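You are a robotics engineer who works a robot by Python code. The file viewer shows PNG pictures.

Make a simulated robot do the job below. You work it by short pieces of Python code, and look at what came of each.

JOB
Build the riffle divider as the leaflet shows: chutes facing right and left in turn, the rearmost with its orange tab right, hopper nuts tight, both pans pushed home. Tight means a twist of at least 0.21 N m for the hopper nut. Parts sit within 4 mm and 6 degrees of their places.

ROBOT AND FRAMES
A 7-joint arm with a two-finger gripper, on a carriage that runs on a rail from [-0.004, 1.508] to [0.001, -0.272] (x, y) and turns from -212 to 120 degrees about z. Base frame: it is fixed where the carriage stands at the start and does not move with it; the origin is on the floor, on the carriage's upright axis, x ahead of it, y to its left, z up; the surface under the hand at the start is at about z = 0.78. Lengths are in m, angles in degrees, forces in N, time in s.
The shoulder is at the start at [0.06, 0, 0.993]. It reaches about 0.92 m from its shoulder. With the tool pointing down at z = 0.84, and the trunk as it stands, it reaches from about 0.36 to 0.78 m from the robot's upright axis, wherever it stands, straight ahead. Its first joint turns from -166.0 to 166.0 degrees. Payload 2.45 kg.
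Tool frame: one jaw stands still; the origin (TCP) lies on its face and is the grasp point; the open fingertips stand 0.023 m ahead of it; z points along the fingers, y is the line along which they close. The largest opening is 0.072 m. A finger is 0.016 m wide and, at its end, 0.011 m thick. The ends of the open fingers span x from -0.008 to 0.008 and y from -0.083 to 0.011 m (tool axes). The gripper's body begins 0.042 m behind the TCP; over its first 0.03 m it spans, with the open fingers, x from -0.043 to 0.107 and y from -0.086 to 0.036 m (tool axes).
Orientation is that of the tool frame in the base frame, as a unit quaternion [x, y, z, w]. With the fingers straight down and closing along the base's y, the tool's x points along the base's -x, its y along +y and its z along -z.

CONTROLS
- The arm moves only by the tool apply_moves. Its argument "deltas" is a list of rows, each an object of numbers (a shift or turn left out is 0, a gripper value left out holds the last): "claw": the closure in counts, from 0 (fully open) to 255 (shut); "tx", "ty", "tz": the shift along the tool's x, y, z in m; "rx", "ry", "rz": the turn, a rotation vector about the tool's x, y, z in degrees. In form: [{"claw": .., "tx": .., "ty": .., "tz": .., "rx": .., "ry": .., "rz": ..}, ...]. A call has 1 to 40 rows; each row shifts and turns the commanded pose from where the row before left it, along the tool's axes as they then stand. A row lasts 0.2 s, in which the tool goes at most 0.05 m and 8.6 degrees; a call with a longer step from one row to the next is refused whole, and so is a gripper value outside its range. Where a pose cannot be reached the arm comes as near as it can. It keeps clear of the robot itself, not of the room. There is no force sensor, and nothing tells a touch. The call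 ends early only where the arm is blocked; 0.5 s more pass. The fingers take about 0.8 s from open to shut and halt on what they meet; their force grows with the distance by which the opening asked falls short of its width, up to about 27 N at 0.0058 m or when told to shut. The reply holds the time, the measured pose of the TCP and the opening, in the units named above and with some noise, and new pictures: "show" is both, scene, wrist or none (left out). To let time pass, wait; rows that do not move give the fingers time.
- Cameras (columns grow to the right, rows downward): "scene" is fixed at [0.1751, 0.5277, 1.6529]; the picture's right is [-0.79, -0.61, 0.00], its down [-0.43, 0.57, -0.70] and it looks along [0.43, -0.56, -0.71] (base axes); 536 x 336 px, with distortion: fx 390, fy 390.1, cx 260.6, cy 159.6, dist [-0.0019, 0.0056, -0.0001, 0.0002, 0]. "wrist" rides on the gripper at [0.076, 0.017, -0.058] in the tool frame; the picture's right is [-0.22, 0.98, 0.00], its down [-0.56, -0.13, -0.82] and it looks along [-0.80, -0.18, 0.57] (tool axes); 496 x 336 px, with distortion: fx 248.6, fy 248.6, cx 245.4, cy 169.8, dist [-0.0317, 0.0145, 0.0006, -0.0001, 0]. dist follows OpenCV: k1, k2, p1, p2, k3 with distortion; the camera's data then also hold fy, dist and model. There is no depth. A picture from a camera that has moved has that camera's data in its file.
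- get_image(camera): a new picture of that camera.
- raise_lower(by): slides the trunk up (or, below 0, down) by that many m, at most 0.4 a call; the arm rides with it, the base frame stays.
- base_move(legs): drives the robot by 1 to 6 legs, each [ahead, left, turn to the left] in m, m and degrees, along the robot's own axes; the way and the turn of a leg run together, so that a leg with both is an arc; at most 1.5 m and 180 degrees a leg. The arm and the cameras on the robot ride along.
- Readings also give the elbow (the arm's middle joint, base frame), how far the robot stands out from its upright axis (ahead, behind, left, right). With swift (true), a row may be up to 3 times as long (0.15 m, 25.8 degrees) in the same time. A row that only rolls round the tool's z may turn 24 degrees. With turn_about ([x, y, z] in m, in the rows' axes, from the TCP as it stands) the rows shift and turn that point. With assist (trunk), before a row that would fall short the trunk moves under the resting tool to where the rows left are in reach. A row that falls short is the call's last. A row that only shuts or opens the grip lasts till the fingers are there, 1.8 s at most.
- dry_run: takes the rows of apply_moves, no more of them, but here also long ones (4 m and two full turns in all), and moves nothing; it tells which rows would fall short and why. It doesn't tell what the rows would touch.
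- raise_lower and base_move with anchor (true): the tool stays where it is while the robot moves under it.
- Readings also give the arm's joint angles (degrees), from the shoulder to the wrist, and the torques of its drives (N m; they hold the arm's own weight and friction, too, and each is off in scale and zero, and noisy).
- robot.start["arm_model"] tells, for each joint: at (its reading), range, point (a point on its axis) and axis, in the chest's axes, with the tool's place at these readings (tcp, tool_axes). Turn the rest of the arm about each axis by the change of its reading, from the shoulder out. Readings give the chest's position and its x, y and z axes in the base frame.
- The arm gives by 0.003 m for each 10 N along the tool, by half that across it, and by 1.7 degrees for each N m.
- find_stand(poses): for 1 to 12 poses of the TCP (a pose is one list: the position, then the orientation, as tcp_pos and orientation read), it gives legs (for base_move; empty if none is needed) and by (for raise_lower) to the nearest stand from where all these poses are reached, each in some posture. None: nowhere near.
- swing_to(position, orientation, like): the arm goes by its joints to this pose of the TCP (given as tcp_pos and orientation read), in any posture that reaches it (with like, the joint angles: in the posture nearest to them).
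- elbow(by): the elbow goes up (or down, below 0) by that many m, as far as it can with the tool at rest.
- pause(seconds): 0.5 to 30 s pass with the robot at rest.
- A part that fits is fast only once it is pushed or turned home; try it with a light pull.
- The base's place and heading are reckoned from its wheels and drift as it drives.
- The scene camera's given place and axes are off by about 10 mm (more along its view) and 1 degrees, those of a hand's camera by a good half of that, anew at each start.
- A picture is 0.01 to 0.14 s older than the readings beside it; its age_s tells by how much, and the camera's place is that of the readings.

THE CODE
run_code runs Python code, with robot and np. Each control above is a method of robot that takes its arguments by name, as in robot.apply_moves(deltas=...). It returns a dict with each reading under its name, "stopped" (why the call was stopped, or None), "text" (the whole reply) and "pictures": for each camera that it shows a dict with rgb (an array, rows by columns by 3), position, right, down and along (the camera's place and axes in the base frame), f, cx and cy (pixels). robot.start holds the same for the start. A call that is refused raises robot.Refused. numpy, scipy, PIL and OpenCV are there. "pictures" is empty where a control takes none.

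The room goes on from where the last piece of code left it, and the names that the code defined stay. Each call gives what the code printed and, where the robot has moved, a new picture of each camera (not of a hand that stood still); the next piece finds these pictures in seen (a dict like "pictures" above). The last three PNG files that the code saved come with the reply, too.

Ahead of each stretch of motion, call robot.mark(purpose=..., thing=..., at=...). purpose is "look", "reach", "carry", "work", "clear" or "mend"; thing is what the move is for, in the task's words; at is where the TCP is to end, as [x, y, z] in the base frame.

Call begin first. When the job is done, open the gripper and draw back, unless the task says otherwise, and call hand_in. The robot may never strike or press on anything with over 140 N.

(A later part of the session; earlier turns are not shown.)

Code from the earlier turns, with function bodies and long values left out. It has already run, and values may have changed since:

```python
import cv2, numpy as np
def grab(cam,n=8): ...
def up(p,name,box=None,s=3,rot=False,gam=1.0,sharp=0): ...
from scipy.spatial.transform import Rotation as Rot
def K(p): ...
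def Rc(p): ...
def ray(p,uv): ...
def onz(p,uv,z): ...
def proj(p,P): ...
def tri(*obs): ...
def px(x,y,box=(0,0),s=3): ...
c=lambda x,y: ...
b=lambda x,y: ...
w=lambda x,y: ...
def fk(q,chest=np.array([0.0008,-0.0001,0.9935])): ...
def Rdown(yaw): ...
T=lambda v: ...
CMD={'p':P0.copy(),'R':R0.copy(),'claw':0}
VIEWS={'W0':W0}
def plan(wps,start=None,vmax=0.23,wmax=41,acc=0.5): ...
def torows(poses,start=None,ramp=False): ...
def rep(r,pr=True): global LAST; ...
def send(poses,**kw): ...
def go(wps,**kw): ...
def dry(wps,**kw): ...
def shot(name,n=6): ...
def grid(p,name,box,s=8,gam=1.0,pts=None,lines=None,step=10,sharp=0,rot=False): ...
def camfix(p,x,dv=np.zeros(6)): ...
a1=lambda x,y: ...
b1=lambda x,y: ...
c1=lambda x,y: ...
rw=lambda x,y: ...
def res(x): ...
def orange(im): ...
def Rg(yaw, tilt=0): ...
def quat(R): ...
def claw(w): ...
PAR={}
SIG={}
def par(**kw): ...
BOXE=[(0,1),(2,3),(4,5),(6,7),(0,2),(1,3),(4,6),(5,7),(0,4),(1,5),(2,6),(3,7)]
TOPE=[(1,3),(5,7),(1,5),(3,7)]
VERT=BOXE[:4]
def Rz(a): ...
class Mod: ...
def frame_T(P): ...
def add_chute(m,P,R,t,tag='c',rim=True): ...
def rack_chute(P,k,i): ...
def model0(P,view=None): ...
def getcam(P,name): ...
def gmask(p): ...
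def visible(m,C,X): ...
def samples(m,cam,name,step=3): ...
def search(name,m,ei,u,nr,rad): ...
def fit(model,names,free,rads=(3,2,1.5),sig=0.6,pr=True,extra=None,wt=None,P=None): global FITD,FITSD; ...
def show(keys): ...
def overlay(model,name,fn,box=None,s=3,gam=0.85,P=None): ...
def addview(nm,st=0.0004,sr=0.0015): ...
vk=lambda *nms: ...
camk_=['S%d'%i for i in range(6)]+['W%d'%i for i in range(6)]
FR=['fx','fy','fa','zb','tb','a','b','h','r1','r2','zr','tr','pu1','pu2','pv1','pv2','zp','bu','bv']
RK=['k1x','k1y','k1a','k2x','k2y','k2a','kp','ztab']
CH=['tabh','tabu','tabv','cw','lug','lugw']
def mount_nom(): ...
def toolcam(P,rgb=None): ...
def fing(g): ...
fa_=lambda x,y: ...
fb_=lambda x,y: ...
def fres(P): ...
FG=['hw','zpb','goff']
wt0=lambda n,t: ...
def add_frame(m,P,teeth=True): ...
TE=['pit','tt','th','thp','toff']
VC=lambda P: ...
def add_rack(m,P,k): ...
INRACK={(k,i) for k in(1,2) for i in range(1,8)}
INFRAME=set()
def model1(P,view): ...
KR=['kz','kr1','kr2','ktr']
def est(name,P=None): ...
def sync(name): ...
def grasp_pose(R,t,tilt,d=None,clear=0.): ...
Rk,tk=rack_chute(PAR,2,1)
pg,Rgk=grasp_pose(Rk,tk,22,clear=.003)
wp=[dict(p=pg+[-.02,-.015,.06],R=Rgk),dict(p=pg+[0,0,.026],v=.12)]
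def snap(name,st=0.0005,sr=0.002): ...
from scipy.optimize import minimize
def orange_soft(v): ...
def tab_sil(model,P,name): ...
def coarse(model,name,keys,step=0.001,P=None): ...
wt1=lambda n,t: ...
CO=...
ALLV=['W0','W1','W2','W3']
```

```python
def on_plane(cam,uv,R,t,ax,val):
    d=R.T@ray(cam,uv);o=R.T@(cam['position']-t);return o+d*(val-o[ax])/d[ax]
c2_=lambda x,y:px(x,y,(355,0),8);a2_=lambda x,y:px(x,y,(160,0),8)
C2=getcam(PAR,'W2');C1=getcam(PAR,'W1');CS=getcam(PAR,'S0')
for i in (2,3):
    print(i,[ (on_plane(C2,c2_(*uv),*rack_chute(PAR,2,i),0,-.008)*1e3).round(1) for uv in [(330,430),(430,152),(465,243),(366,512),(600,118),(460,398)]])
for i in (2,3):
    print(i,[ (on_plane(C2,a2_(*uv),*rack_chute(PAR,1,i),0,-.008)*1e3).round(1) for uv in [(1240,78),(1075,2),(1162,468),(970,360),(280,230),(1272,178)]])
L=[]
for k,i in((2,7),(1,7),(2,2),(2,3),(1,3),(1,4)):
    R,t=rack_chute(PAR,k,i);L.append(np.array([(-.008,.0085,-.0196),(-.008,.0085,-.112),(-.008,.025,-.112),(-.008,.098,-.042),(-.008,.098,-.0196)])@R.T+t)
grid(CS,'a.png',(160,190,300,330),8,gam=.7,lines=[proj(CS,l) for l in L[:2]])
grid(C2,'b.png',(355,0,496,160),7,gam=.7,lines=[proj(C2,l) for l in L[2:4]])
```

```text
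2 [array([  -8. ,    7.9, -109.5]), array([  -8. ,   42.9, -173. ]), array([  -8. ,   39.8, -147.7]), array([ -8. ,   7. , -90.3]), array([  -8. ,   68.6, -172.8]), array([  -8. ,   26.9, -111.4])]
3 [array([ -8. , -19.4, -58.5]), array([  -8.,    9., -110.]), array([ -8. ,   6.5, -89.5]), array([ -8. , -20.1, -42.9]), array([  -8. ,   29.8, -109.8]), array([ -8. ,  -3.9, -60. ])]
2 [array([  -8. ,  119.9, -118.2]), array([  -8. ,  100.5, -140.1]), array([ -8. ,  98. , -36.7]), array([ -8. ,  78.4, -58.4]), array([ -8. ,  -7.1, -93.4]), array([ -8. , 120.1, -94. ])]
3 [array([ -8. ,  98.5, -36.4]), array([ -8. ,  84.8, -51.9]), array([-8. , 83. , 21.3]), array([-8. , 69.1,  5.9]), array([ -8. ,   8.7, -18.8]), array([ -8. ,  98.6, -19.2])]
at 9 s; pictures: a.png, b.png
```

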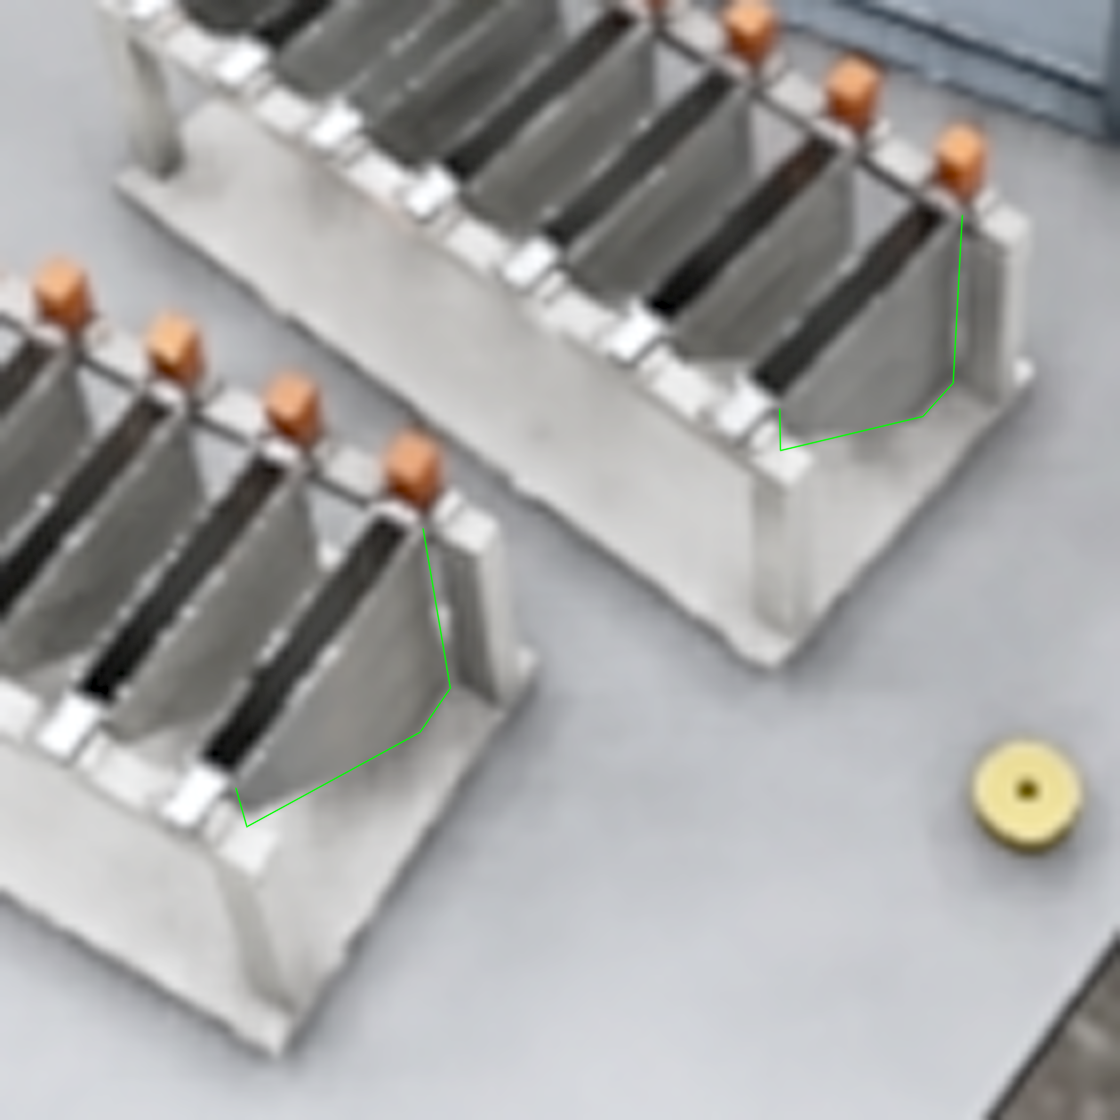

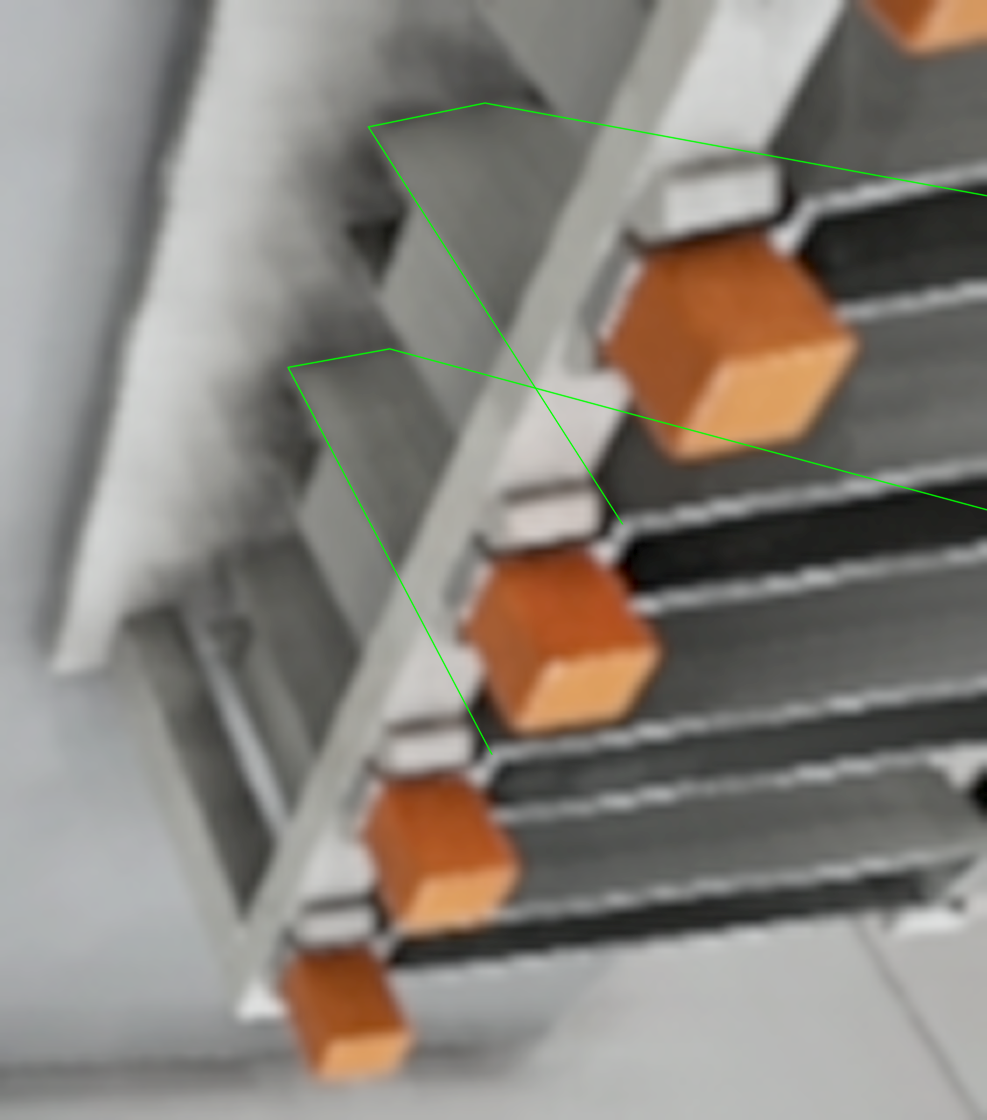

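```python
sync('W3')
def rack_pose(k,i):
    R,t=rack_chute(PAR,k,i);n='c%d%d'%(k,i);return R,t+R@np.array([PAR[n+'u'],PAR[n+'v'],0])
def grasp_pose(R,t,tilt,d=None,clear=0.):
    d=(.015-.0015*abs(tilt)/22) if d is None else d
    Rt=R@Rg(0,tilt);tip=t+R@np.array([0,.0064+clear,-d])
    return tip-Rt@np.array([0,0,.023]),Rt
Rk,tk=rack_pose(2,1);pg,Rgk=grasp_pose(Rk,tk,22)
v_=Rk[:,1]
ps=plan([dict(p=pg+.0018*v_+[0,0,.016],R=Rgk,v=.08,blend=.005),dict(p=pg+.0018*v_,claw=claw(.021),v=.06)])
ps+=[(pg+.0002*v_,Rgk,claw(.018)),(pg+.0002*v_,Rgk,255)]
print(len(ps))
robot.mark(purpose='reach',thing='chute 1',at=pg.tolist())
send(ps);snap('W4')
overlay(model1,'W4','b.png',(140,0,496,200),4)
```

```text
W3 seen-cmd mm [ 0.  -0.4 -0.2] deg [-0.02  0.06 -0.04] | seen-read [1.3 0.7 0.5] [ 0.08 -0.01 -0.01]
5
t 10.3 tcp [0.7899 0.2742 0.9144] err mm [-0.3 -0.5 -0.4] rot err [ 0.17 -0.09 -0.11] grip 0.0118 stopped None
   q [-16.8, 72.8, 16.4, 40.3, -41.3, 55.7, 9.7] tau [-1.03, -33.84, 1.18, -7.65, -0.22, -0.5, -0.05]
at 10 s; pictures: scene, wrist, b.png
```

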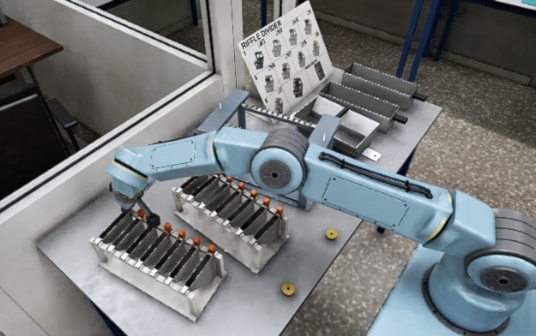

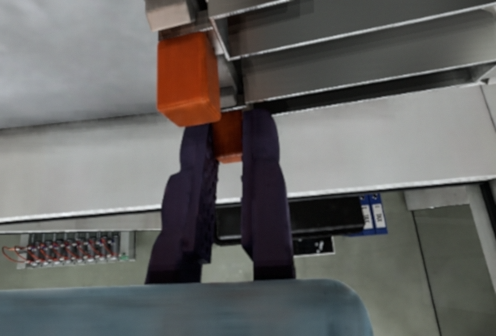

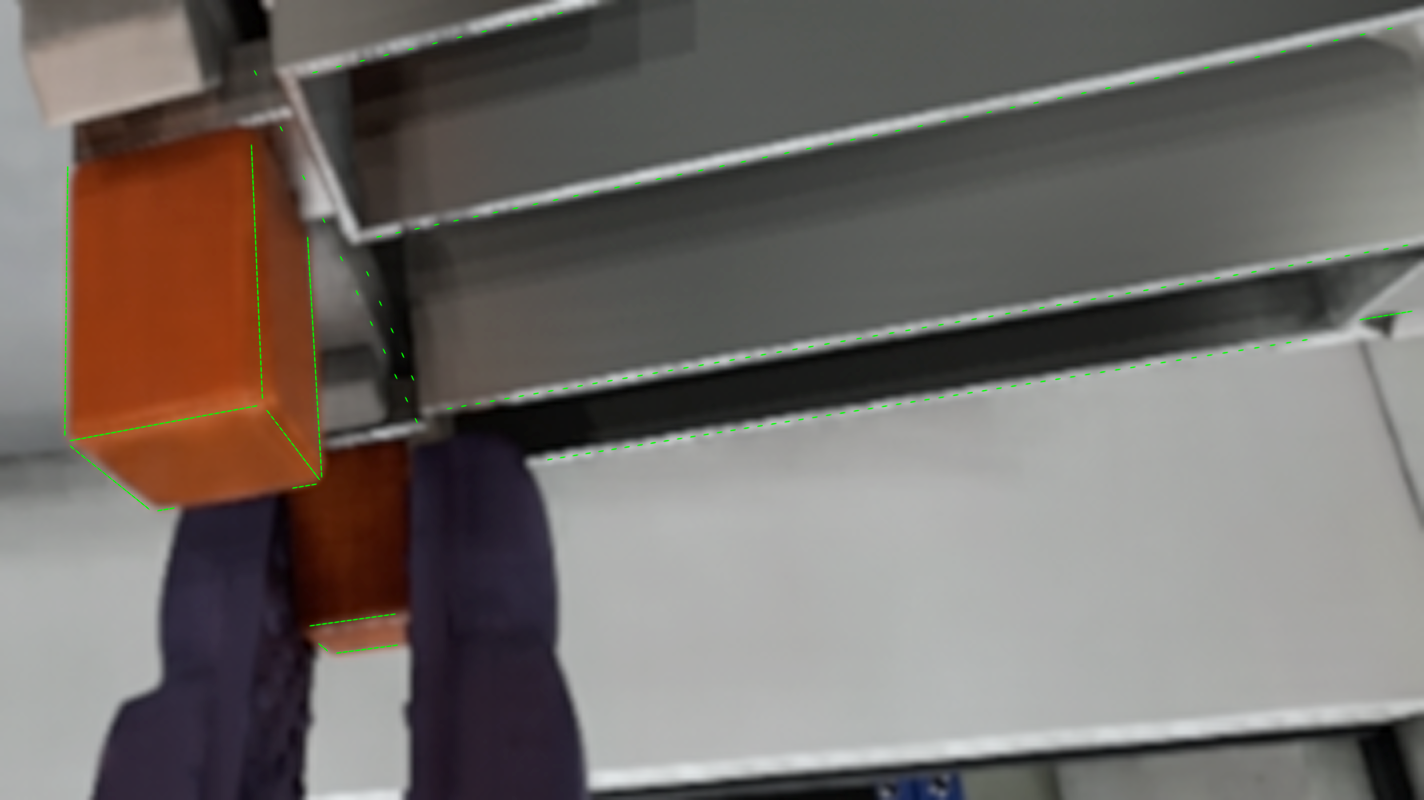

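```python
fit(model1,['W4'],vk('W4'),rads=(2,1.5),wt=lambda n,t:t[0]=='c');show(vk('W4'));sync('W4')
def add_chute(m,P,R,t,tag='c',rim=True):
    z=-P['tabh'];w=P['cw']/2
    m.box(R,t,(-P['tabu']/2,P['tabu']/2),(-P['tabv']/2,P['tabv']/2),(z,0),edges=TOPE+VERT,tag=tag+'tab')
    m.box(R,t,(-w,w),(P['c1'],P['c2']),(z-0.017,z),edges=[],tag=tag+'body')
    for f in(.2,.4,.6,.8,1.):
        m.box(R,t,(-w,w),(P['c1'],P['c2']-f*.0695),(z-0.017-f*.0735,z-.016),edges=[],tag=tag+'body')
    m.box(R,t,(-P['lugw']/2,P['lugw']/2),(P['c2'],P['lug']),(z-0.0037,z),edges=[(1,3),(5,7),(3,7)] if rim else [],tag=tag+'lug')
    if rim:
        w1=w-0.0005
        m.poly(R,t,[(-w1,P['c1']+.002,z),(-w1,P['c2']-.002,z),(w1,P['c1']+.002,z),(w1,P['c2']-.002,z)],[(0,1),(2,3)],tag=tag+'rim')
    if tag=='h':
        m.poly(R,t,[(-w,P['c1'],z-.005),(-w,P['c1'],z-.09),(-w,P['c2'],z-.005),(-w,P['c2'],z-.017),(-w,P['c2']-.0695,z-.0905)],[(0,1),(2,3),(3,4)],tag='hside')
PAR['c2']=.0985
def slot_pose(k,P=None):
    P=P or PAR;R,t=frame_T(P);sg=-1 if k%2 else 1
    t=t+R@np.array([(7.5-k)*P['pit']+P['toff'],sg*VC(P),P['zr']+P['lift0']])
    return (R if k%2 else R@Rz(np.pi)),t
par(lift0=(.0236,.001))
for k in range(1,15): par(**{'s%du'%k:(0,.0008),'s%dv'%k:(0,.001),'s%da'%k:(0,.008),'s%dz'%k:(0,.0003)})
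def placed_pose(P,k):
    R,t=slot_pose(k,P);n='s%d'%k;Rf=Rz(P['fa'])
    return R@Rz(P[n+'a']),t+Rf@np.array([P[n+'u'],P[n+'v'],P[n+'z']])
def held_pose(P,name):
    R,t=VIEWS[name]['held'];x=np.array([P[name+'h%d'%i] for i in range(6)])
    return R@Rot.from_rotvec(x[3:]).as_matrix(),t+R@x[:3]
def model2(P,view):
    v=VIEWS[view];m=Mod();add_frame(m,P)
    if v.get('racks',True):
        for k in(1,2): add_rack(m,P,k)
        for k,i in sorted(v['rack']): add_chute(m,P,*rack_chute(P,k,i))
    for k in sorted(v['frame']): add_chute(m,P,*placed_pose(P,k),tag='p')
    if 'held' in v: add_chute(m,P,*held_pose(P,view),tag='h')
    return m
HAND={}
def set_hand(R,t,p,Rt): HAND['R']=Rt.T@R;HAND['t']=Rt.T@(t-p)
def tool_for(R,t): Rt=R@HAND['R'].T;return t-Rt@HAND['t'],Rt
def init_held(name):
    p,R=est(name);VIEWS[name]['held']=(R@HAND['R'],p+R@HAND['t'])
    par(**{name+'h%d'%i:(0,s) for i,s in enumerate([.0004,.0005,.0004,.012,.006,.003])})
    return [name+'h%d'%i for i in range(6)]
set_hand(*rack_pose(2,1),CMD['p'],CMD['R']);print(HAND)
def slot_tool(k,du=0,dv=0,dz=0):
    R,t=slot_pose(k);return tool_for(R,t+du*Rz(PAR['fa'])[:,0]+dv*R[:,1]+[0,0,dz])
pe,Re=slot_tool(1,-.012,.006,.112)
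p0=CMD['p'].copy();Rk,tk=rack_pose(2,1);v_=Rk[:,1];u_=Rk[:,0]
wp=[dict(p=p0+[0,0,.028],v=.07,blend=.008),dict(p=p0+.004*v_-.004*u_+[0,0,.125],v=.15,blend=.025),dict(p=[.745,.10,pe[2]+.018],blend=.08),dict(p=pe+[0,0,.012]+.02*Rz(PAR['fa'])[:,1],R=Re,blend=.02),dict(p=pe,v=.1)]
print(pe);r=dry(wp)
```

```text
[('W4', 267, 0.27)]
W4_0=0.63(0.15)  W4_1=-0.29(0.15)  W4_2=0.09(0.17)  W4_3=0.19(1.15)  W4_4=2.39(1.44)  W4_5=-1.39(1.67)
W4 seen-cmd mm [ 0.6 -0.8 -0.5] deg [-0.02 -0.1  -0.18] | seen-read [ 0.9 -0.3 -0.1] [-0.19 -0.02 -0.07]
{'R': array([[-0.9265,  0.0027, -0.3762],
       [ 0.0032,  1.    , -0.0007],
       [ 0.3762, -0.0018, -0.9265]]), 't': array([-0.0048, -0.0057,  0.0099])}
[ 0.7636 -0.1664  1.0966]
17 rows; every row is in reach
at 10 s; pictures: scene, wrist
```

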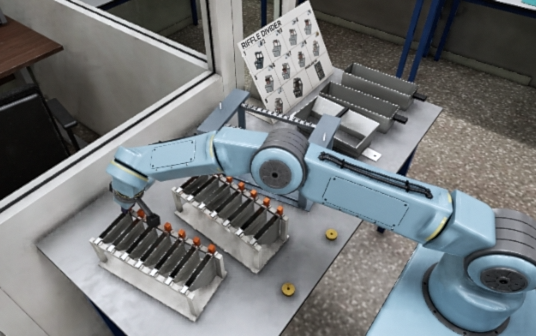

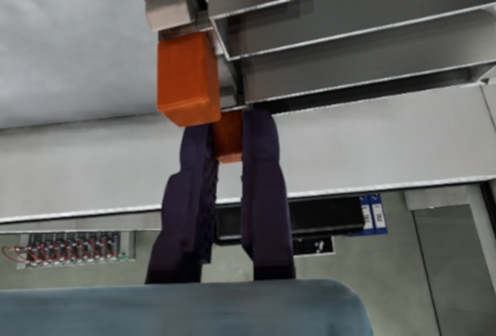

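```python
robot.mark(purpose='carry',thing='chute 1',at=slot_tool(1)[0].tolist())
go(wp);INRACK.discard((2,1));snap('W5');hk=init_held('W5')
overlay(model2,'W5','a.png')
fit(model2,['W5'],hk,rads=(4,3,2,1.5),wt=lambda n,t:t[0]=='h');show(hk)
overlay(model2,'W5','b.png',(180,0,496,180),4)
```

```text
t 14.2 tcp [ 0.7633 -0.1671  1.0947] err mm [-0.3 -0.7 -1.9] rot err [-0.21 -0.18 -0.26] grip 0.0118 stopped None
   q [27.5, 52.7, 28.3, 54.7, -33.6, 65.5, -36.4] tau [-0.58, -30.79, 2.79, -7.83, 0.11, -0.49, -0.03]
[('W5', 162, 0.1)]
W5h0=0.09(0.24)  W5h1=-0.28(0.11)  W5h2=0.15(0.13)  W5h3=1.49(1.86)  W5h4=3.72(3.76)  W5h5=-1.12(2.52)
at 14 s; pictures: scene, wrist, a.png, b.png
```

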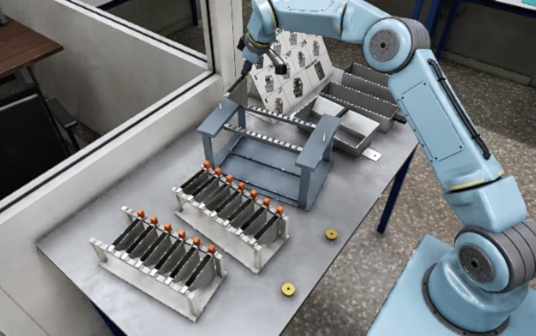

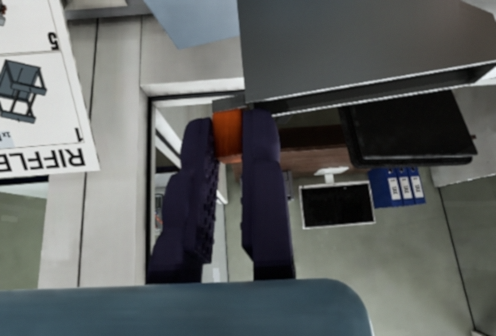

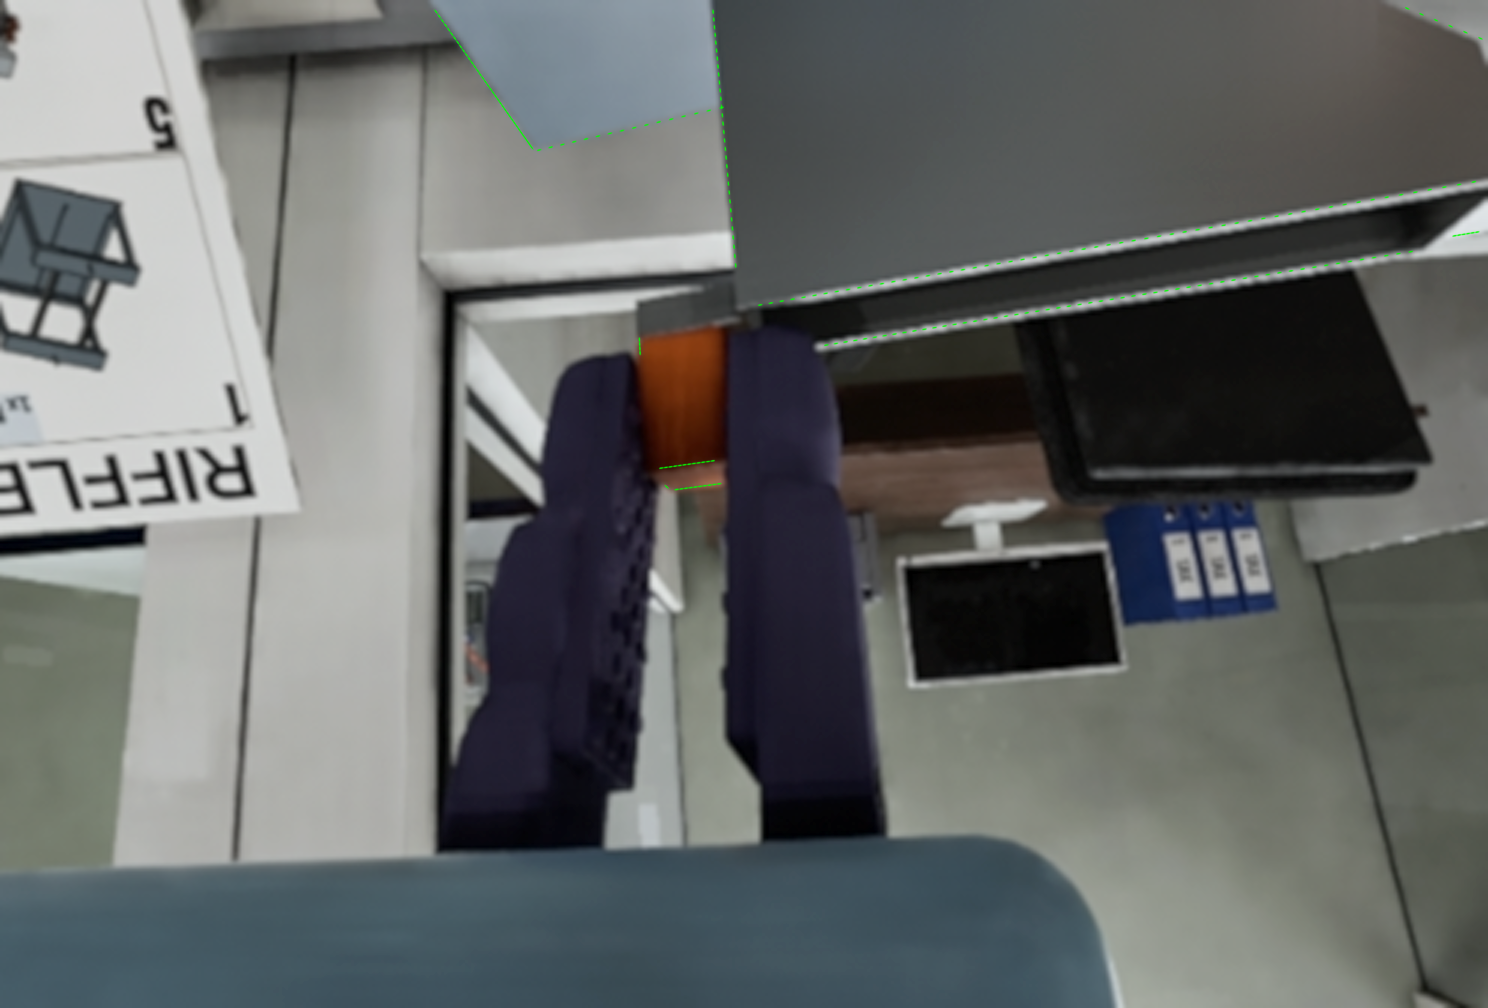

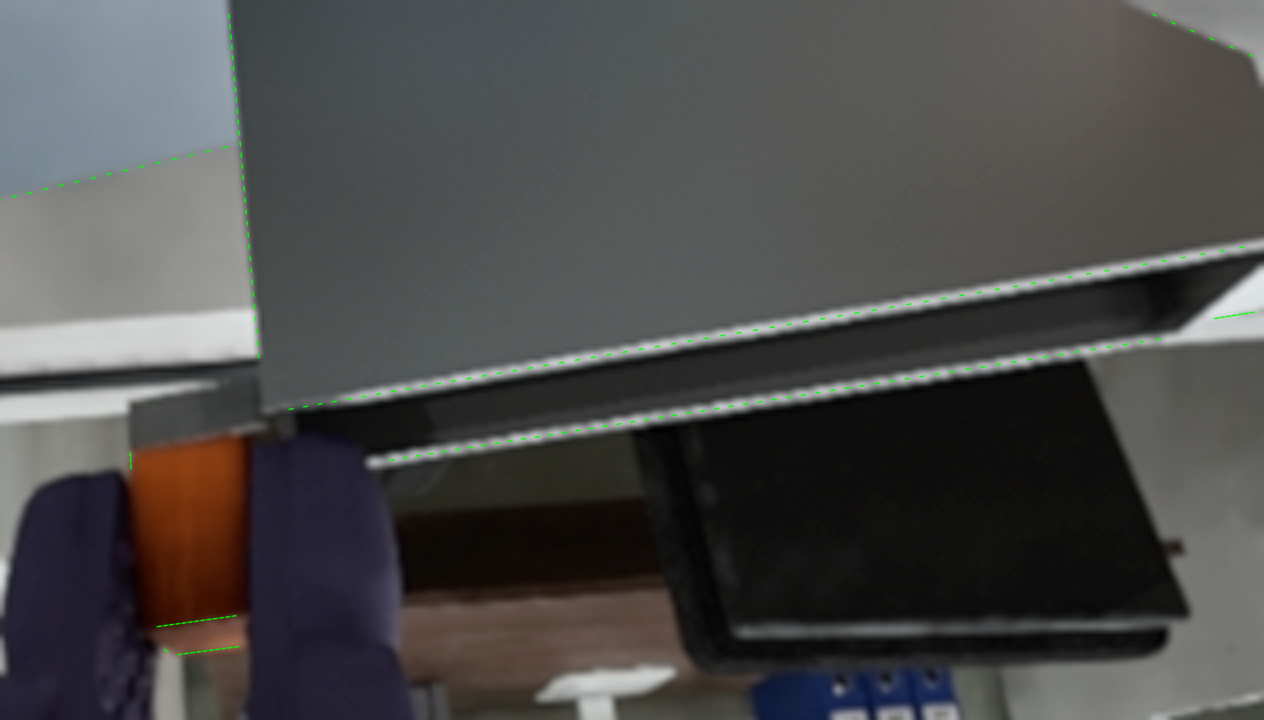

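```python
Rh,th_=held_pose(PAR,'W5');C=getcam(PAR,'W5')
print([(on_plane(C,px(x,y,(180,0),4),Rh,th_,0,-.0057)*1e3).round(1) for x,y in[(130,403),(200,385),(132,450),(240,428)]])
fit(model2,['W5'],vk('W5')+hk,rads=(2,1.5));sync('W5');set_hand(*held_pose(PAR,'W5'),CMD['p'],CMD['R']);print(HAND)
p1,R1=slot_tool(1,-.010,.005,.045);p2,R2=slot_tool(1,-.005,.001,.019)
go([dict(p=p1,R=R1,v=.15,blend=.015),dict(p=p2,v=.07)])
snap('W6');hk=init_held('W6')
overlay(model2,'W6','a.png',(0,0,496,220))
fit(model2,['W6'],vk('W6')+hk,rads=(3,2,1.5));show(vk('W6')+hk);sync('W6')
overlay(model2,'W6','b.png',(100,0,496,200),4)
```

```text
[array([ -5.7,  -5.8, -24.5]), array([ -5.7,   1.8, -25. ]), array([ -5.7,  -5.9, -19.1]), array([ -5.7,   5.6, -19.5])]
[('W5', 195, 0.11)]
W5 seen-cmd mm [-1.9 -0.2 -0.1] deg [-0.12 -0.19 -0.24] | seen-read [-1.6  0.5  1.8] [ 0.09 -0.02  0.01]
{'R': array([[-0.9249,  0.0009, -0.3801],
       [ 0.0019,  1.    , -0.0023],
       [ 0.3801, -0.0028, -0.9249]]), 't': array([-0.005 , -0.006 ,  0.0098])}
t 15.9 tcp [ 0.7726 -0.1697  1.0016] err mm [ 1.3 -0.1 -1.8] rot err [0.39 0.36 0.25] grip 0.0118 stopped None
   q [27.4, 59.4, 27.4, 57.7, -32.0, 54.8, -33.4] tau [-0.69, -31.32, 3.0, -7.43, 0.06, -0.5, -0.04]
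[('W6', 342, 0.2)]
W6_0=0.10(0.20)  W6_1=-0.68(0.19)  W6_2=-0.42(0.25)  W6_3=-2.39(1.35)  W6_4=1.97(1.48)  W6_5=-0.54(1.37)  W6h0=-0.24(0.27)  W6h1=-0.69(0.17)  W6h2=-0.48(0.18)  W6h3=-2.47(2.36)  W6h4=3.51(3.90)  W6h5=-1.27(2.65)
W6 seen-cmd mm [ 2.1  1.4 -1.9] deg [0.   0.52 0.19] | seen-read [ 0.8  1.5 -0.1] [-0.39  0.16 -0.06]
at 16 s; pictures: scene, wrist, a.png, b.png
```

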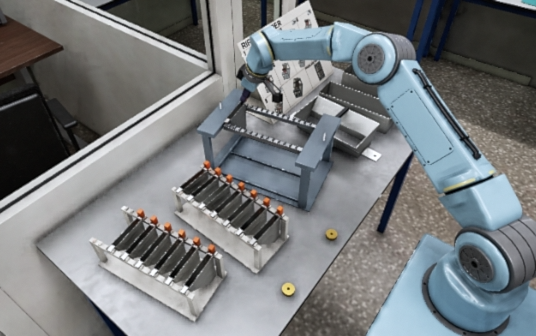

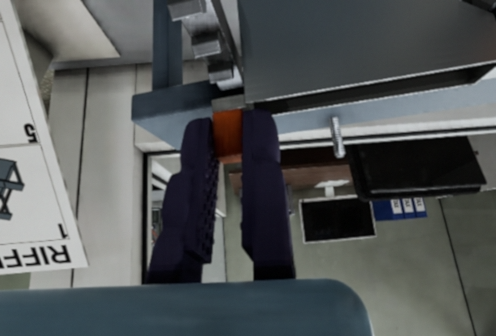

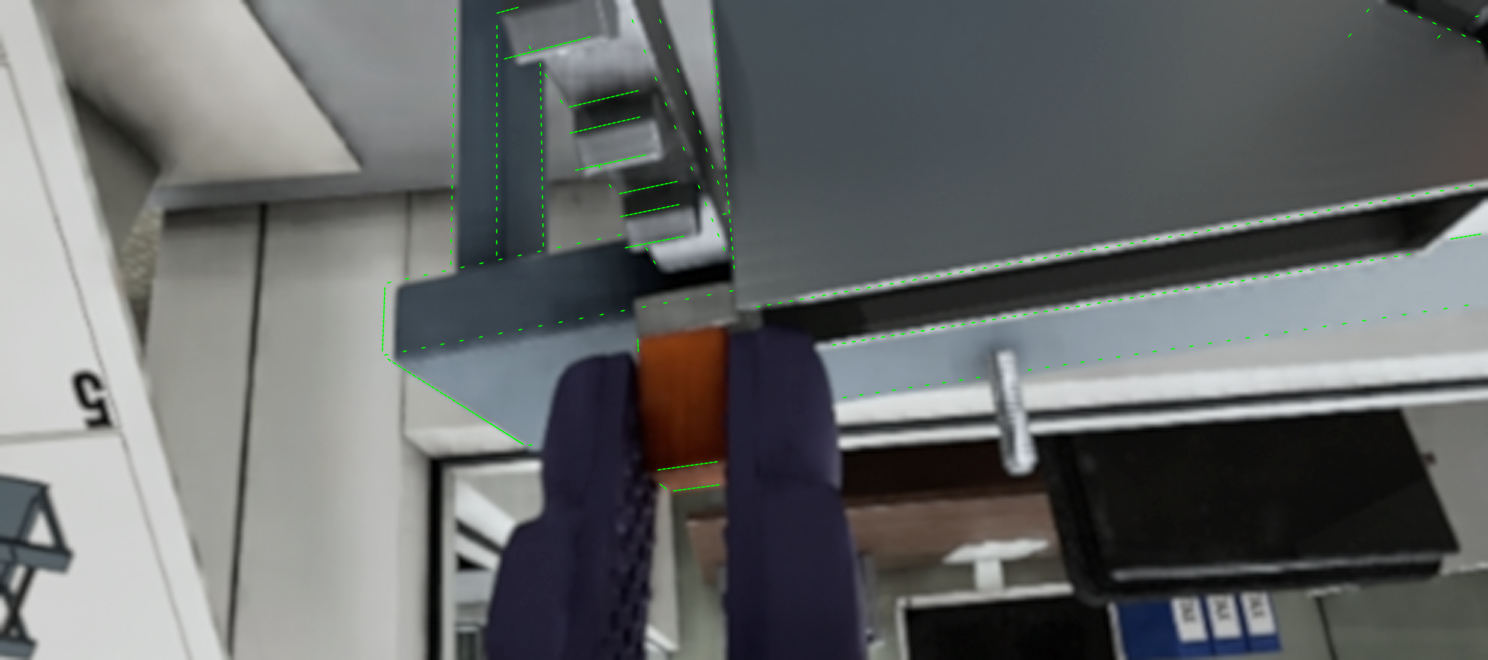

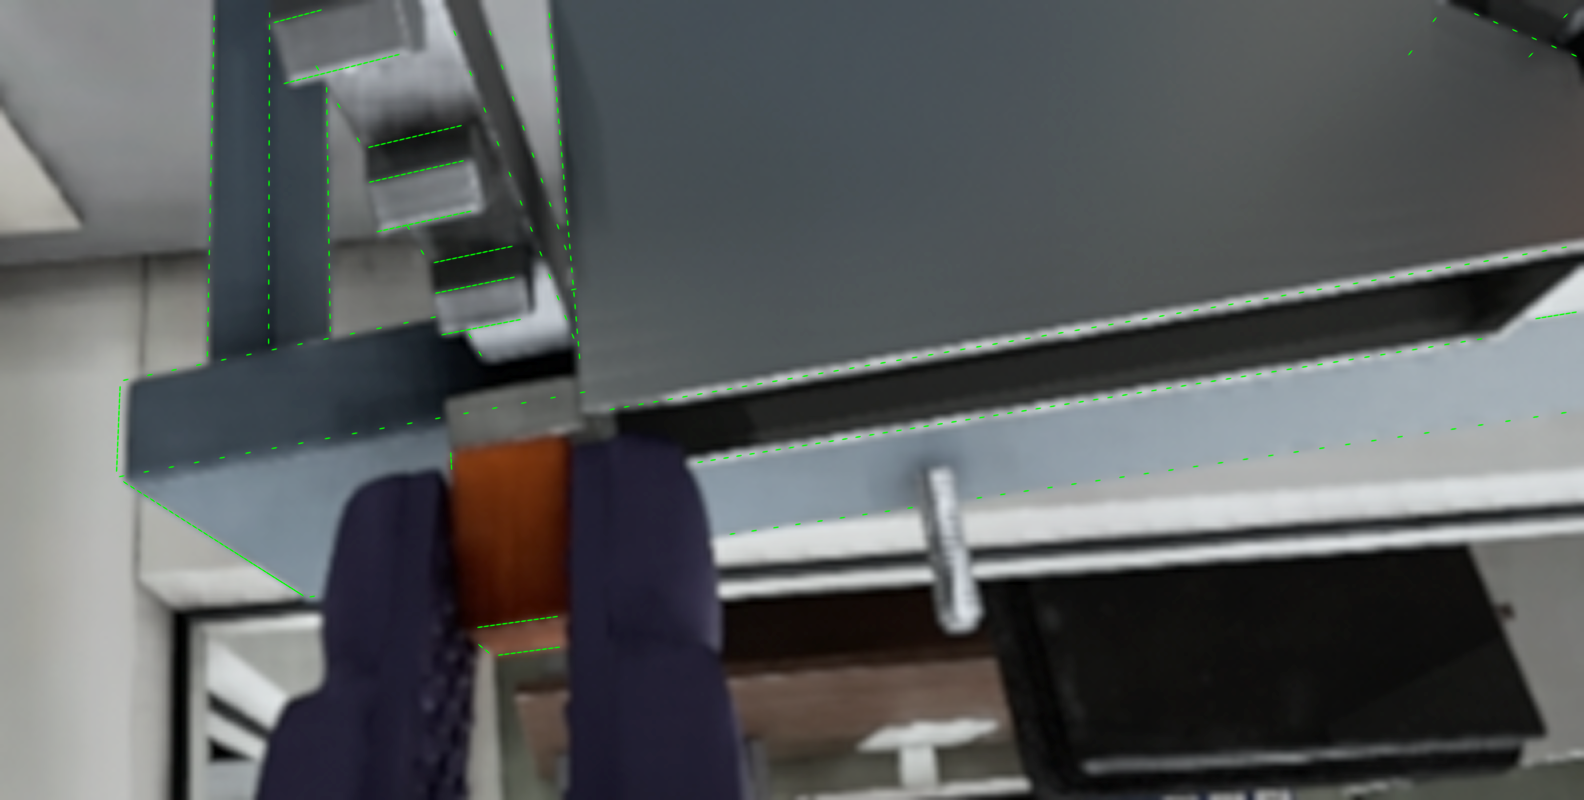

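```python
PAR['lift0']=.0248;PAR['kz']=.8822;PAR['ktr']=.008
_add_chute_old=add_chute
def add_chute(m,P,R,t,tag='c',rim=True):
    _add_chute_old(m,P,R,t,tag,rim)
    z=-P['tabh']
    m.box(R,t,(-.0057,.0057),(-.006,P['c1']),(z-.0052,z),edges=[(0,2)] if tag=='h' else [],tag=tag+'lug0')
ALLV=['W0','W1','W2','W3','W4','W5','W6']
HK=['W5h%d'%i for i in range(6)]+['W6h%d'%i for i in range(6)]
for k in HK: SIG[k]=max(SIG[k],.002 if k[-1] in '012' else .006)
TE=['pit','tt','th','thp','toff']
wt1=lambda n,t:0 if (n in('S0','W0') and t in('tooth','ridge')) or (n=='S0' and t in('crim','clug')) or t in('krail','hlug0','hlug') else 1
fit(model2,['S0']+ALLV,camk_+FR+RK+CH+FG+TE+HK+vk(*ALLV),rads=(2.5,1.5,1.2),wt=wt1,extra=fres)
show(camk_+FG);show(FR);show(TE);show(RK+CH);show(HK)
M_t,M_R=mount_nom();print(M_t,toolcam(PAR)['position'])
for n in ALLV:
    p,R=est(n);v=VIEWS[n]
    print(n,'dv',np.round([PAR[k]*1e3 for k in vk(n)],1),'seen-read',np.round((p-v['tp'])*1e3,1),np.round(Rot.from_matrix(R@v['tR'].T).as_rotvec()*1e3,1),'seen-cmd',np.round((p-v['cp'])*1e3,1),np.round(Rot.from_matrix(R@v['cR'].T).as_rotvec()*1e3,1))
overlay(model2,'W6','b.png',(110,0,270,170),7)
```

```text
[('S0', 462, 0.18), ('W0', 708, 0.18), ('W1', 914, 0.18), ('W2', 810, 0.17), ('W3', 233, 0.1), ('W4', 260, 0.15), ('W5', 191, 0.09), ('W6', 336, 0.1)]
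S0=1.43(3.05)  S1=-2.48(3.17)  S2=-24.20(1.58)  S3=3.75(2.92)  S4=-5.79(2.80)  S5=-2.15(1.85)  W0=1.49(0.23)  W1=-3.07(0.21)  W2=5.82(0.56)  W3=0.59(1.10)  W4=0.14(1.14)  W5=-2.90(0.91)  hw=7.31(0.15)  zpb=-31.06(0.37)  goff=1.43(0.38)
fx=665.40(0.58)  fy=-144.23(0.32)  fa=210.34(1.00)  zb=961.52(0.45)  tb=14.32(0.21)  a=120.09(0.23)  b=174.31(0.29)  h=109.41(0.26)  r1=46.53(0.10)  r2=58.48(0.14)  zr=953.99(0.44)  tr=12.66(0.21)  pu1=138.81(0.32)  pu2=161.11(0.33)  pv1=97.69(0.19)  pv2=108.20(0.20)  zp=786.79(0.66)  bu=173.63(0.48)  bv=110.00(0.23)
pit=17.09(0.04)  tt=2.99(0.79)  th=3.90(0.20)  thp=8.08(0.43)  toff=0.00(0.45)
k1x=617.50(0.54)  k1y=44.07(0.35)  k1a=-16.18(1.79)  k2x=674.43(0.60)  k2y=249.74(0.38)  k2a=158.49(2.02)  kp=42.06(0.07)  ztab=907.23(0.43)  tabh=19.67(0.08)  tabu=11.10(0.12)  tabv=12.12(0.09)  cw=16.08(0.07)  lug=113.13(0.42)  lugw=10.13(0.37)
W5h0=-0.22(0.75)  W5h1=-0.03(0.48)  W5h2=0.60(0.53)  W5h3=0.24(3.30)  W5h4=1.17(4.12)  W5h5=-1.84(4.96)  W6h0=-0.83(0.70)  W6h1=-0.24(0.44)  W6h2=-0.24(0.46)  W6h3=-1.42(3.09)  W6h4=0.69(4.10)  W6h5=-1.60(4.98)
[ 0.076   0.0164 -0.0588] [ 0.0727  0.0172 -0.053 ]
W0 dv [-0.  -0.1  0.1  0.2 -0.1 -0.6] seen-read [-0.6 -0.6  0.1] [ 0.7 -1.8  0.2] seen-cmd [-0.6 -0.6  0.1] [ 0.7 -1.8  0.2]
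W1 dv [ 0.3  0.4 -0.3  0.5 -0.7  1.2] seen-read [ 0.3 -0.3 -0.1] [-0.1  2.6 -0.4] seen-cmd [-0.9 -1.2  0.5] [ 4.3 -0.9 -1.6]
W2 dv [-0.4  0.   0.2 -0.4  0.3 -0.4] seen-read [-0.4 -0.4 -0.7] [ 0.7 -1.4  0.1] seen-cmd [-0.4 -2.8  1.9] [1.5 1.7 3.4]
W3 dv [-0.1 -0.2  0.2 -1.  -0.6  0.3] seen-read [1.  0.3 0. ] [1.3 0.  0.5] seen-cmd [ 0.1  0.3 -1. ] [-2.   2.3 -1.2]
W4 dv [ 0.3 -0.2  0.1 -0.2  1.8 -0.7] seen-read [ 0.5 -0.7 -0.4] [-3.2 -0.8 -0.5] seen-cmd [ 0.1 -1.1 -0.8] [-0.3 -2.4 -2.4]
W5 dv [ 0.2  0.1  0.1  0.3 -1.   0.6] seen-read [-1.5  0.2  1.6] [3.3 0.1 0.6] seen-cmd [-1.8 -0.5 -0.3] [-0.3 -2.9 -3.9]
W6 dv [-0.1 -0.3 -0.4 -0.8  1.  -0.4] seen-read [ 0.5  1.3 -0.4] [-4.7  1.9 -0.9] seen-cmd [ 1.8  1.2 -2.2] [2.2 8.2 3.5]
at 16 s; pictures: b.png
```

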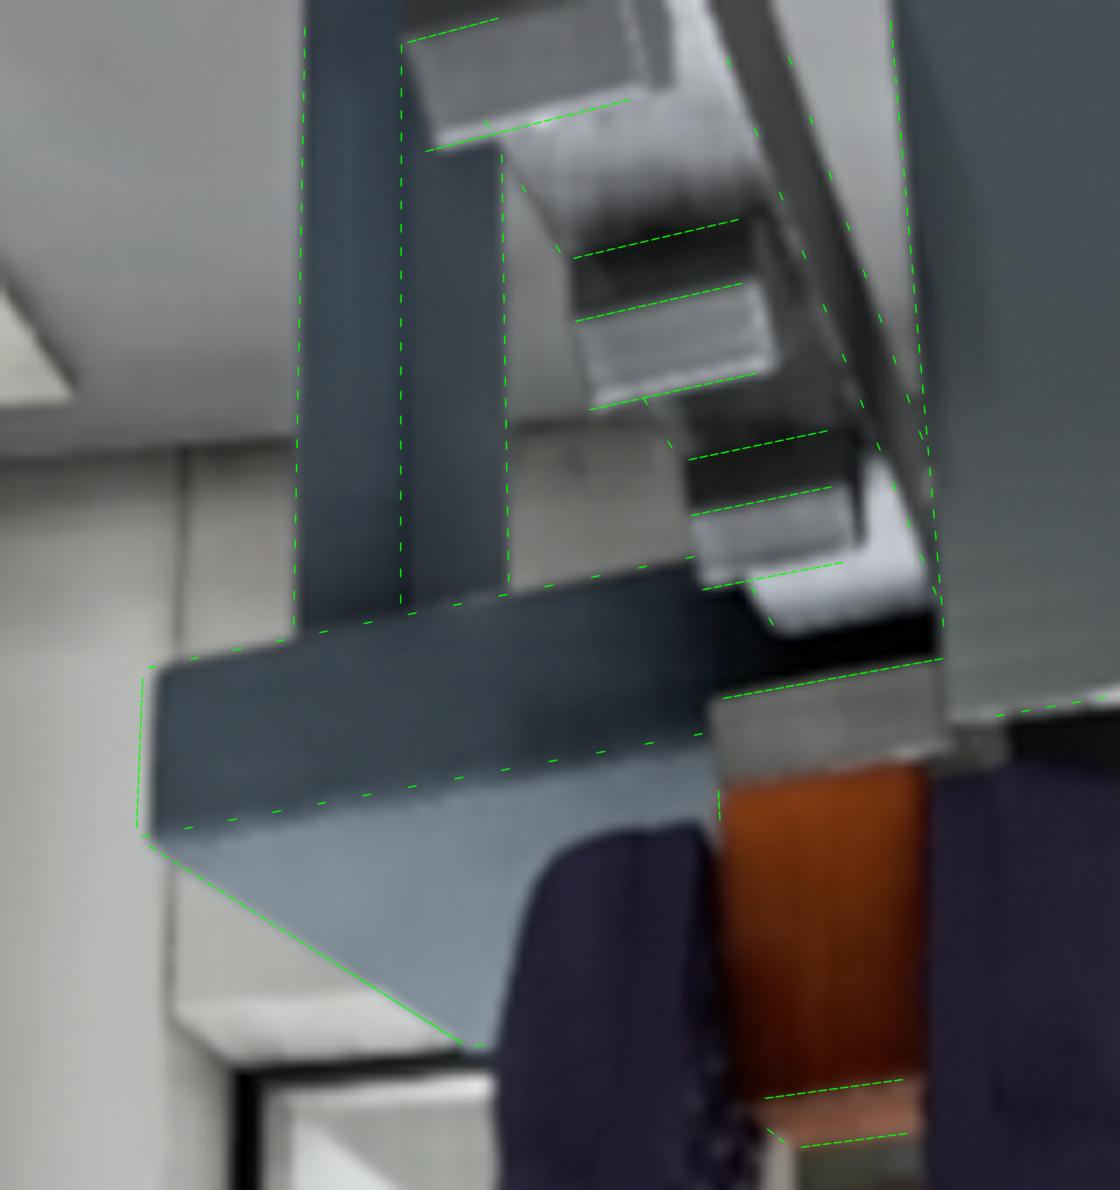

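```python
for n in ALLV:
    for i in range(6): SIG['%s_%d'%(n,i)]=.00015 if i<3 else .0003
HK=['W5h%d'%i for i in range(6)]+['W6h%d'%i for i in range(6)]
fit(model2,['S0']+ALLV,camk_+FR+RK+CH+FG+TE+HK+vk(*ALLV),rads=(1.5,1.2),wt=wt1,extra=fres)
show(camk_+FG);show(FR);show(TE);show(RK+CH);show(HK)
for n in ALLV: print(n,'dv',np.round([PAR[k]*1e3 for k in vk(n)],1))
sync('W6');set_hand(*held_pose(PAR,'W6'),CMD['p'],CMD['R']);print(HAND)
def rel_slot(k,R,t):
    Rs,ts=slot_pose(k);Rf=Rz(PAR['fa']);far=t+R@np.array([0,2*VC(PAR),0])-(ts+Rs@np.array([0,2*VC(PAR),0]))
    print('slot',k,'tab off (u,v,z) mm',np.round(Rf.T@(t-ts)*1e3,1),'far lug',np.round(Rf.T@far*1e3,1),'rot',np.round(Rot.from_matrix(Rf.T@R@Rs.T@Rf).as_rotvec(degrees=True),2))
def hand_now(): return CMD['R']@HAND['R'],CMD['p']+CMD['R']@HAND['t']
rel_slot(1,*hand_now())
PURE={'p':CMD['p'].copy(),'R':CMD['R'].copy()};ERR=[]
def campose():
    p=robot.get_image(camera='wrist')['pictures']['wrist'];cam=camfix(p,np.array([PAR['W%d'%i] for i in range(6)]));tc=toolcam(PAR)
    R=Rc(cam)@Rc(tc).T;return cam['position']-R@tc['position'],R
def send(poses,resync=True,**kw):
    for i in range(0,len(poses),40):
        ch=poses[i:i+40];rows=torows(ch)
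        r=robot.apply_moves(deltas=rows,**kw)
        for w_ in rows:
            PURE['p']=PURE['p']+PURE['R']@np.array([w_['tx'],w_['ty'],w_['tz']]);PURE['R']=PURE['R']@Rot.from_rotvec([w_['rx'],w_['ry'],w_['rz']],degrees=True).as_matrix()
        CMD.update(p=ch[-1][0].copy(),R=ch[-1][1].copy(),claw=int(round(ch[-1][2])))
        rep(r,False);p,R=campose();rv=lambda A,B:np.round(Rot.from_matrix(A@B.T).as_rotvec(degrees=True),2)
        ERR.append((r['time'],p-PURE['p'],rv(R,PURE['R']),r['joint angles']))
        print('t',r['time'],'tcp',p,'err',np.round((p-CMD['p'])*1e3,1),rv(R,CMD['R']),'| chain',np.round((p-PURE['p'])*1e3,1),rv(R,PURE['R']),'grip',r['grip_width'],'stopped',r['stopped'])
        print('   q',r['joint angles'],'tau',r['joint torques'],'chest z',r['chest position'][2])
        if resync or r['stopped']: CMD.update(p=p,R=R)
        if r['stopped']: raise RuntimeError('stopped')
    return r
p1,R1=slot_tool(1,-.0004,0.0002,.010);p2,R2=slot_tool(1,-.0003,0,.0012)
go([dict(p=p1,R=R1,v=.04,blend=.002),dict(p=p2,v=.03)])
rel_slot(1,*hand_now())
def snap(name,st=0.00015,sr=0.0003):
    v=shot(name);v['rack']=set(INRACK);v['frame']=set(INFRAME);addview(name,st,sr);return v
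snap('W7');hk=init_held('W7');fit(model2,['W7'],hk,rads=(3,2,1.5),wt=lambda n,t:t[0]=='h');show(hk);rel_slot(1,*held_pose(PAR,'W7'))
overlay(model2,'W7','b.png',(100,0,496,200),4)
```

```text
[('S0', 457, 0.17), ('W0', 710, 0.18), ('W1', 924, 0.21), ('W2', 804, 0.19), ('W3', 230, 0.13), ('W4', 259, 0.19), ('W5', 183, 0.09), ('W6', 333, 0.13)]
S0=3.19(2.94)  S1=-2.58(3.13)  S2=-24.97(1.41)  S3=3.78(2.88)  S4=-6.97(2.71)  S5=-2.72(1.76)  W0=0.84(0.19)  W1=-3.56(0.19)  W2=5.88(0.44)  W3=-0.66(0.69)  W4=0.63(0.49)  W5=-3.84(0.46)  hw=7.32(0.15)  zpb=-31.01(0.32)  goff=1.36(0.35)
fx=665.43(0.46)  fy=-144.90(0.22)  fa=211.47(0.60)  zb=961.34(0.33)  tb=14.29(0.21)  a=120.36(0.19)  b=174.63(0.24)  h=109.60(0.22)  r1=46.59(0.09)  r2=58.51(0.12)  zr=953.76(0.32)  tr=12.71(0.22)  pu1=139.14(0.28)  pu2=161.53(0.29)  pv1=97.68(0.17)  pv2=108.14(0.17)  zp=786.44(0.53)  bu=173.59(0.44)  bv=109.92(0.21)
pit=17.15(0.03)  tt=3.15(0.77)  th=3.81(0.21)  thp=7.99(0.42)  toff=0.18(0.44)
k1x=617.50(0.40)  k1y=43.53(0.27)  k1a=-16.01(1.61)  k2x=674.18(0.41)  k2y=249.21(0.25)  k2a=159.76(1.38)  kp=42.13(0.06)  ztab=906.76(0.28)  tabh=19.65(0.08)  tabu=11.14(0.12)  tabv=12.10(0.08)  cw=16.09(0.07)  lug=113.06(0.40)  lugw=10.12(0.45)
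W5h0=-0.58(0.59)  W5h1=-0.73(0.30)  W5h2=-0.04(0.34)  W5h3=-1.02(2.69)  W5h4=1.28(4.01)  W5h5=-1.87(4.89)  W6h0=-0.84(0.58)  W6h1=-0.58(0.30)  W6h2=-0.24(0.33)  W6h3=-2.37(2.65)  W6h4=-0.35(3.99)  W6h5=-1.57(4.92)
W0 dv [ 0.1 -0.1  0.  -0.1 -0.1 -0.3]
W1 dv [ 0.1  0.4 -0.   0.3 -0.1  0.4]
W2 dv [-0.3 -0.  -0.  -0.1  0.2  0. ]
W3 dv [ 0.  -0.1  0.1 -0.  -0.1  0. ]
W4 dv [ 0.1  0.  -0.   0.   0.1 -0. ]
W5 dv [ 0.  0.  0.  0. -0.  0.]
W6 dv [-0.  -0.2 -0.1 -0.1  0.1 -0.1]
W6 seen-cmd mm [-0.2  0.   0.2] deg [ 0.16 -0.11  0.03] | seen-read [0.6 1.5 0. ] [-0.23  0.05 -0.03]
{'R': array([[-0.9251,  0.0005, -0.3798],
       [ 0.0003,  1.    ,  0.0006],
       [ 0.3798,  0.0004, -0.9251]]), 't': array([-0.0045, -0.0059,  0.0094])}
slot 1 tab off (u,v,z) mm [-3.5  2.2 16. ] far lug [-3.5  2.2 16.2] rot [ 0.09  0.35 -0.02]
t 16.8 tcp [ 0.7755 -0.1704  0.987 ] err [-1.2 -0.7  0.2] [ 0.06 -0.28  0.04] | chain [-1.2 -0.7  0.2] [ 0.06 -0.28  0.04] grip 0.0118 stopped None
   q [27.4, 60.6, 27.2, 58.0, -31.7, 52.3, -32.7] tau [0.1, -31.09, 3.54, -7.92, 0.18, -0.37, -0.12] chest z 1.081
slot 1 tab off (u,v,z) mm [-1.6 -0.5  1.5] far lug [-1.7 -0.5  1.5] rot [-0.   -0.28  0.04]
[('W7', 155, 0.09)]
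W7h0=0.05(0.25)  W7h1=-0.05(0.13)  W7h2=-0.04(0.13)  W7h3=0.24(1.83)  W7h4=0.12(3.75)  W7h5=-0.83(2.55)
slot 1 tab off (u,v,z) mm [-1.6 -0.5  1.4] far lug [-1.5 -0.5  1.5] rot [ 0.01 -0.28 -0.01]
at 17 s; pictures: scene, wrist, b.png
```

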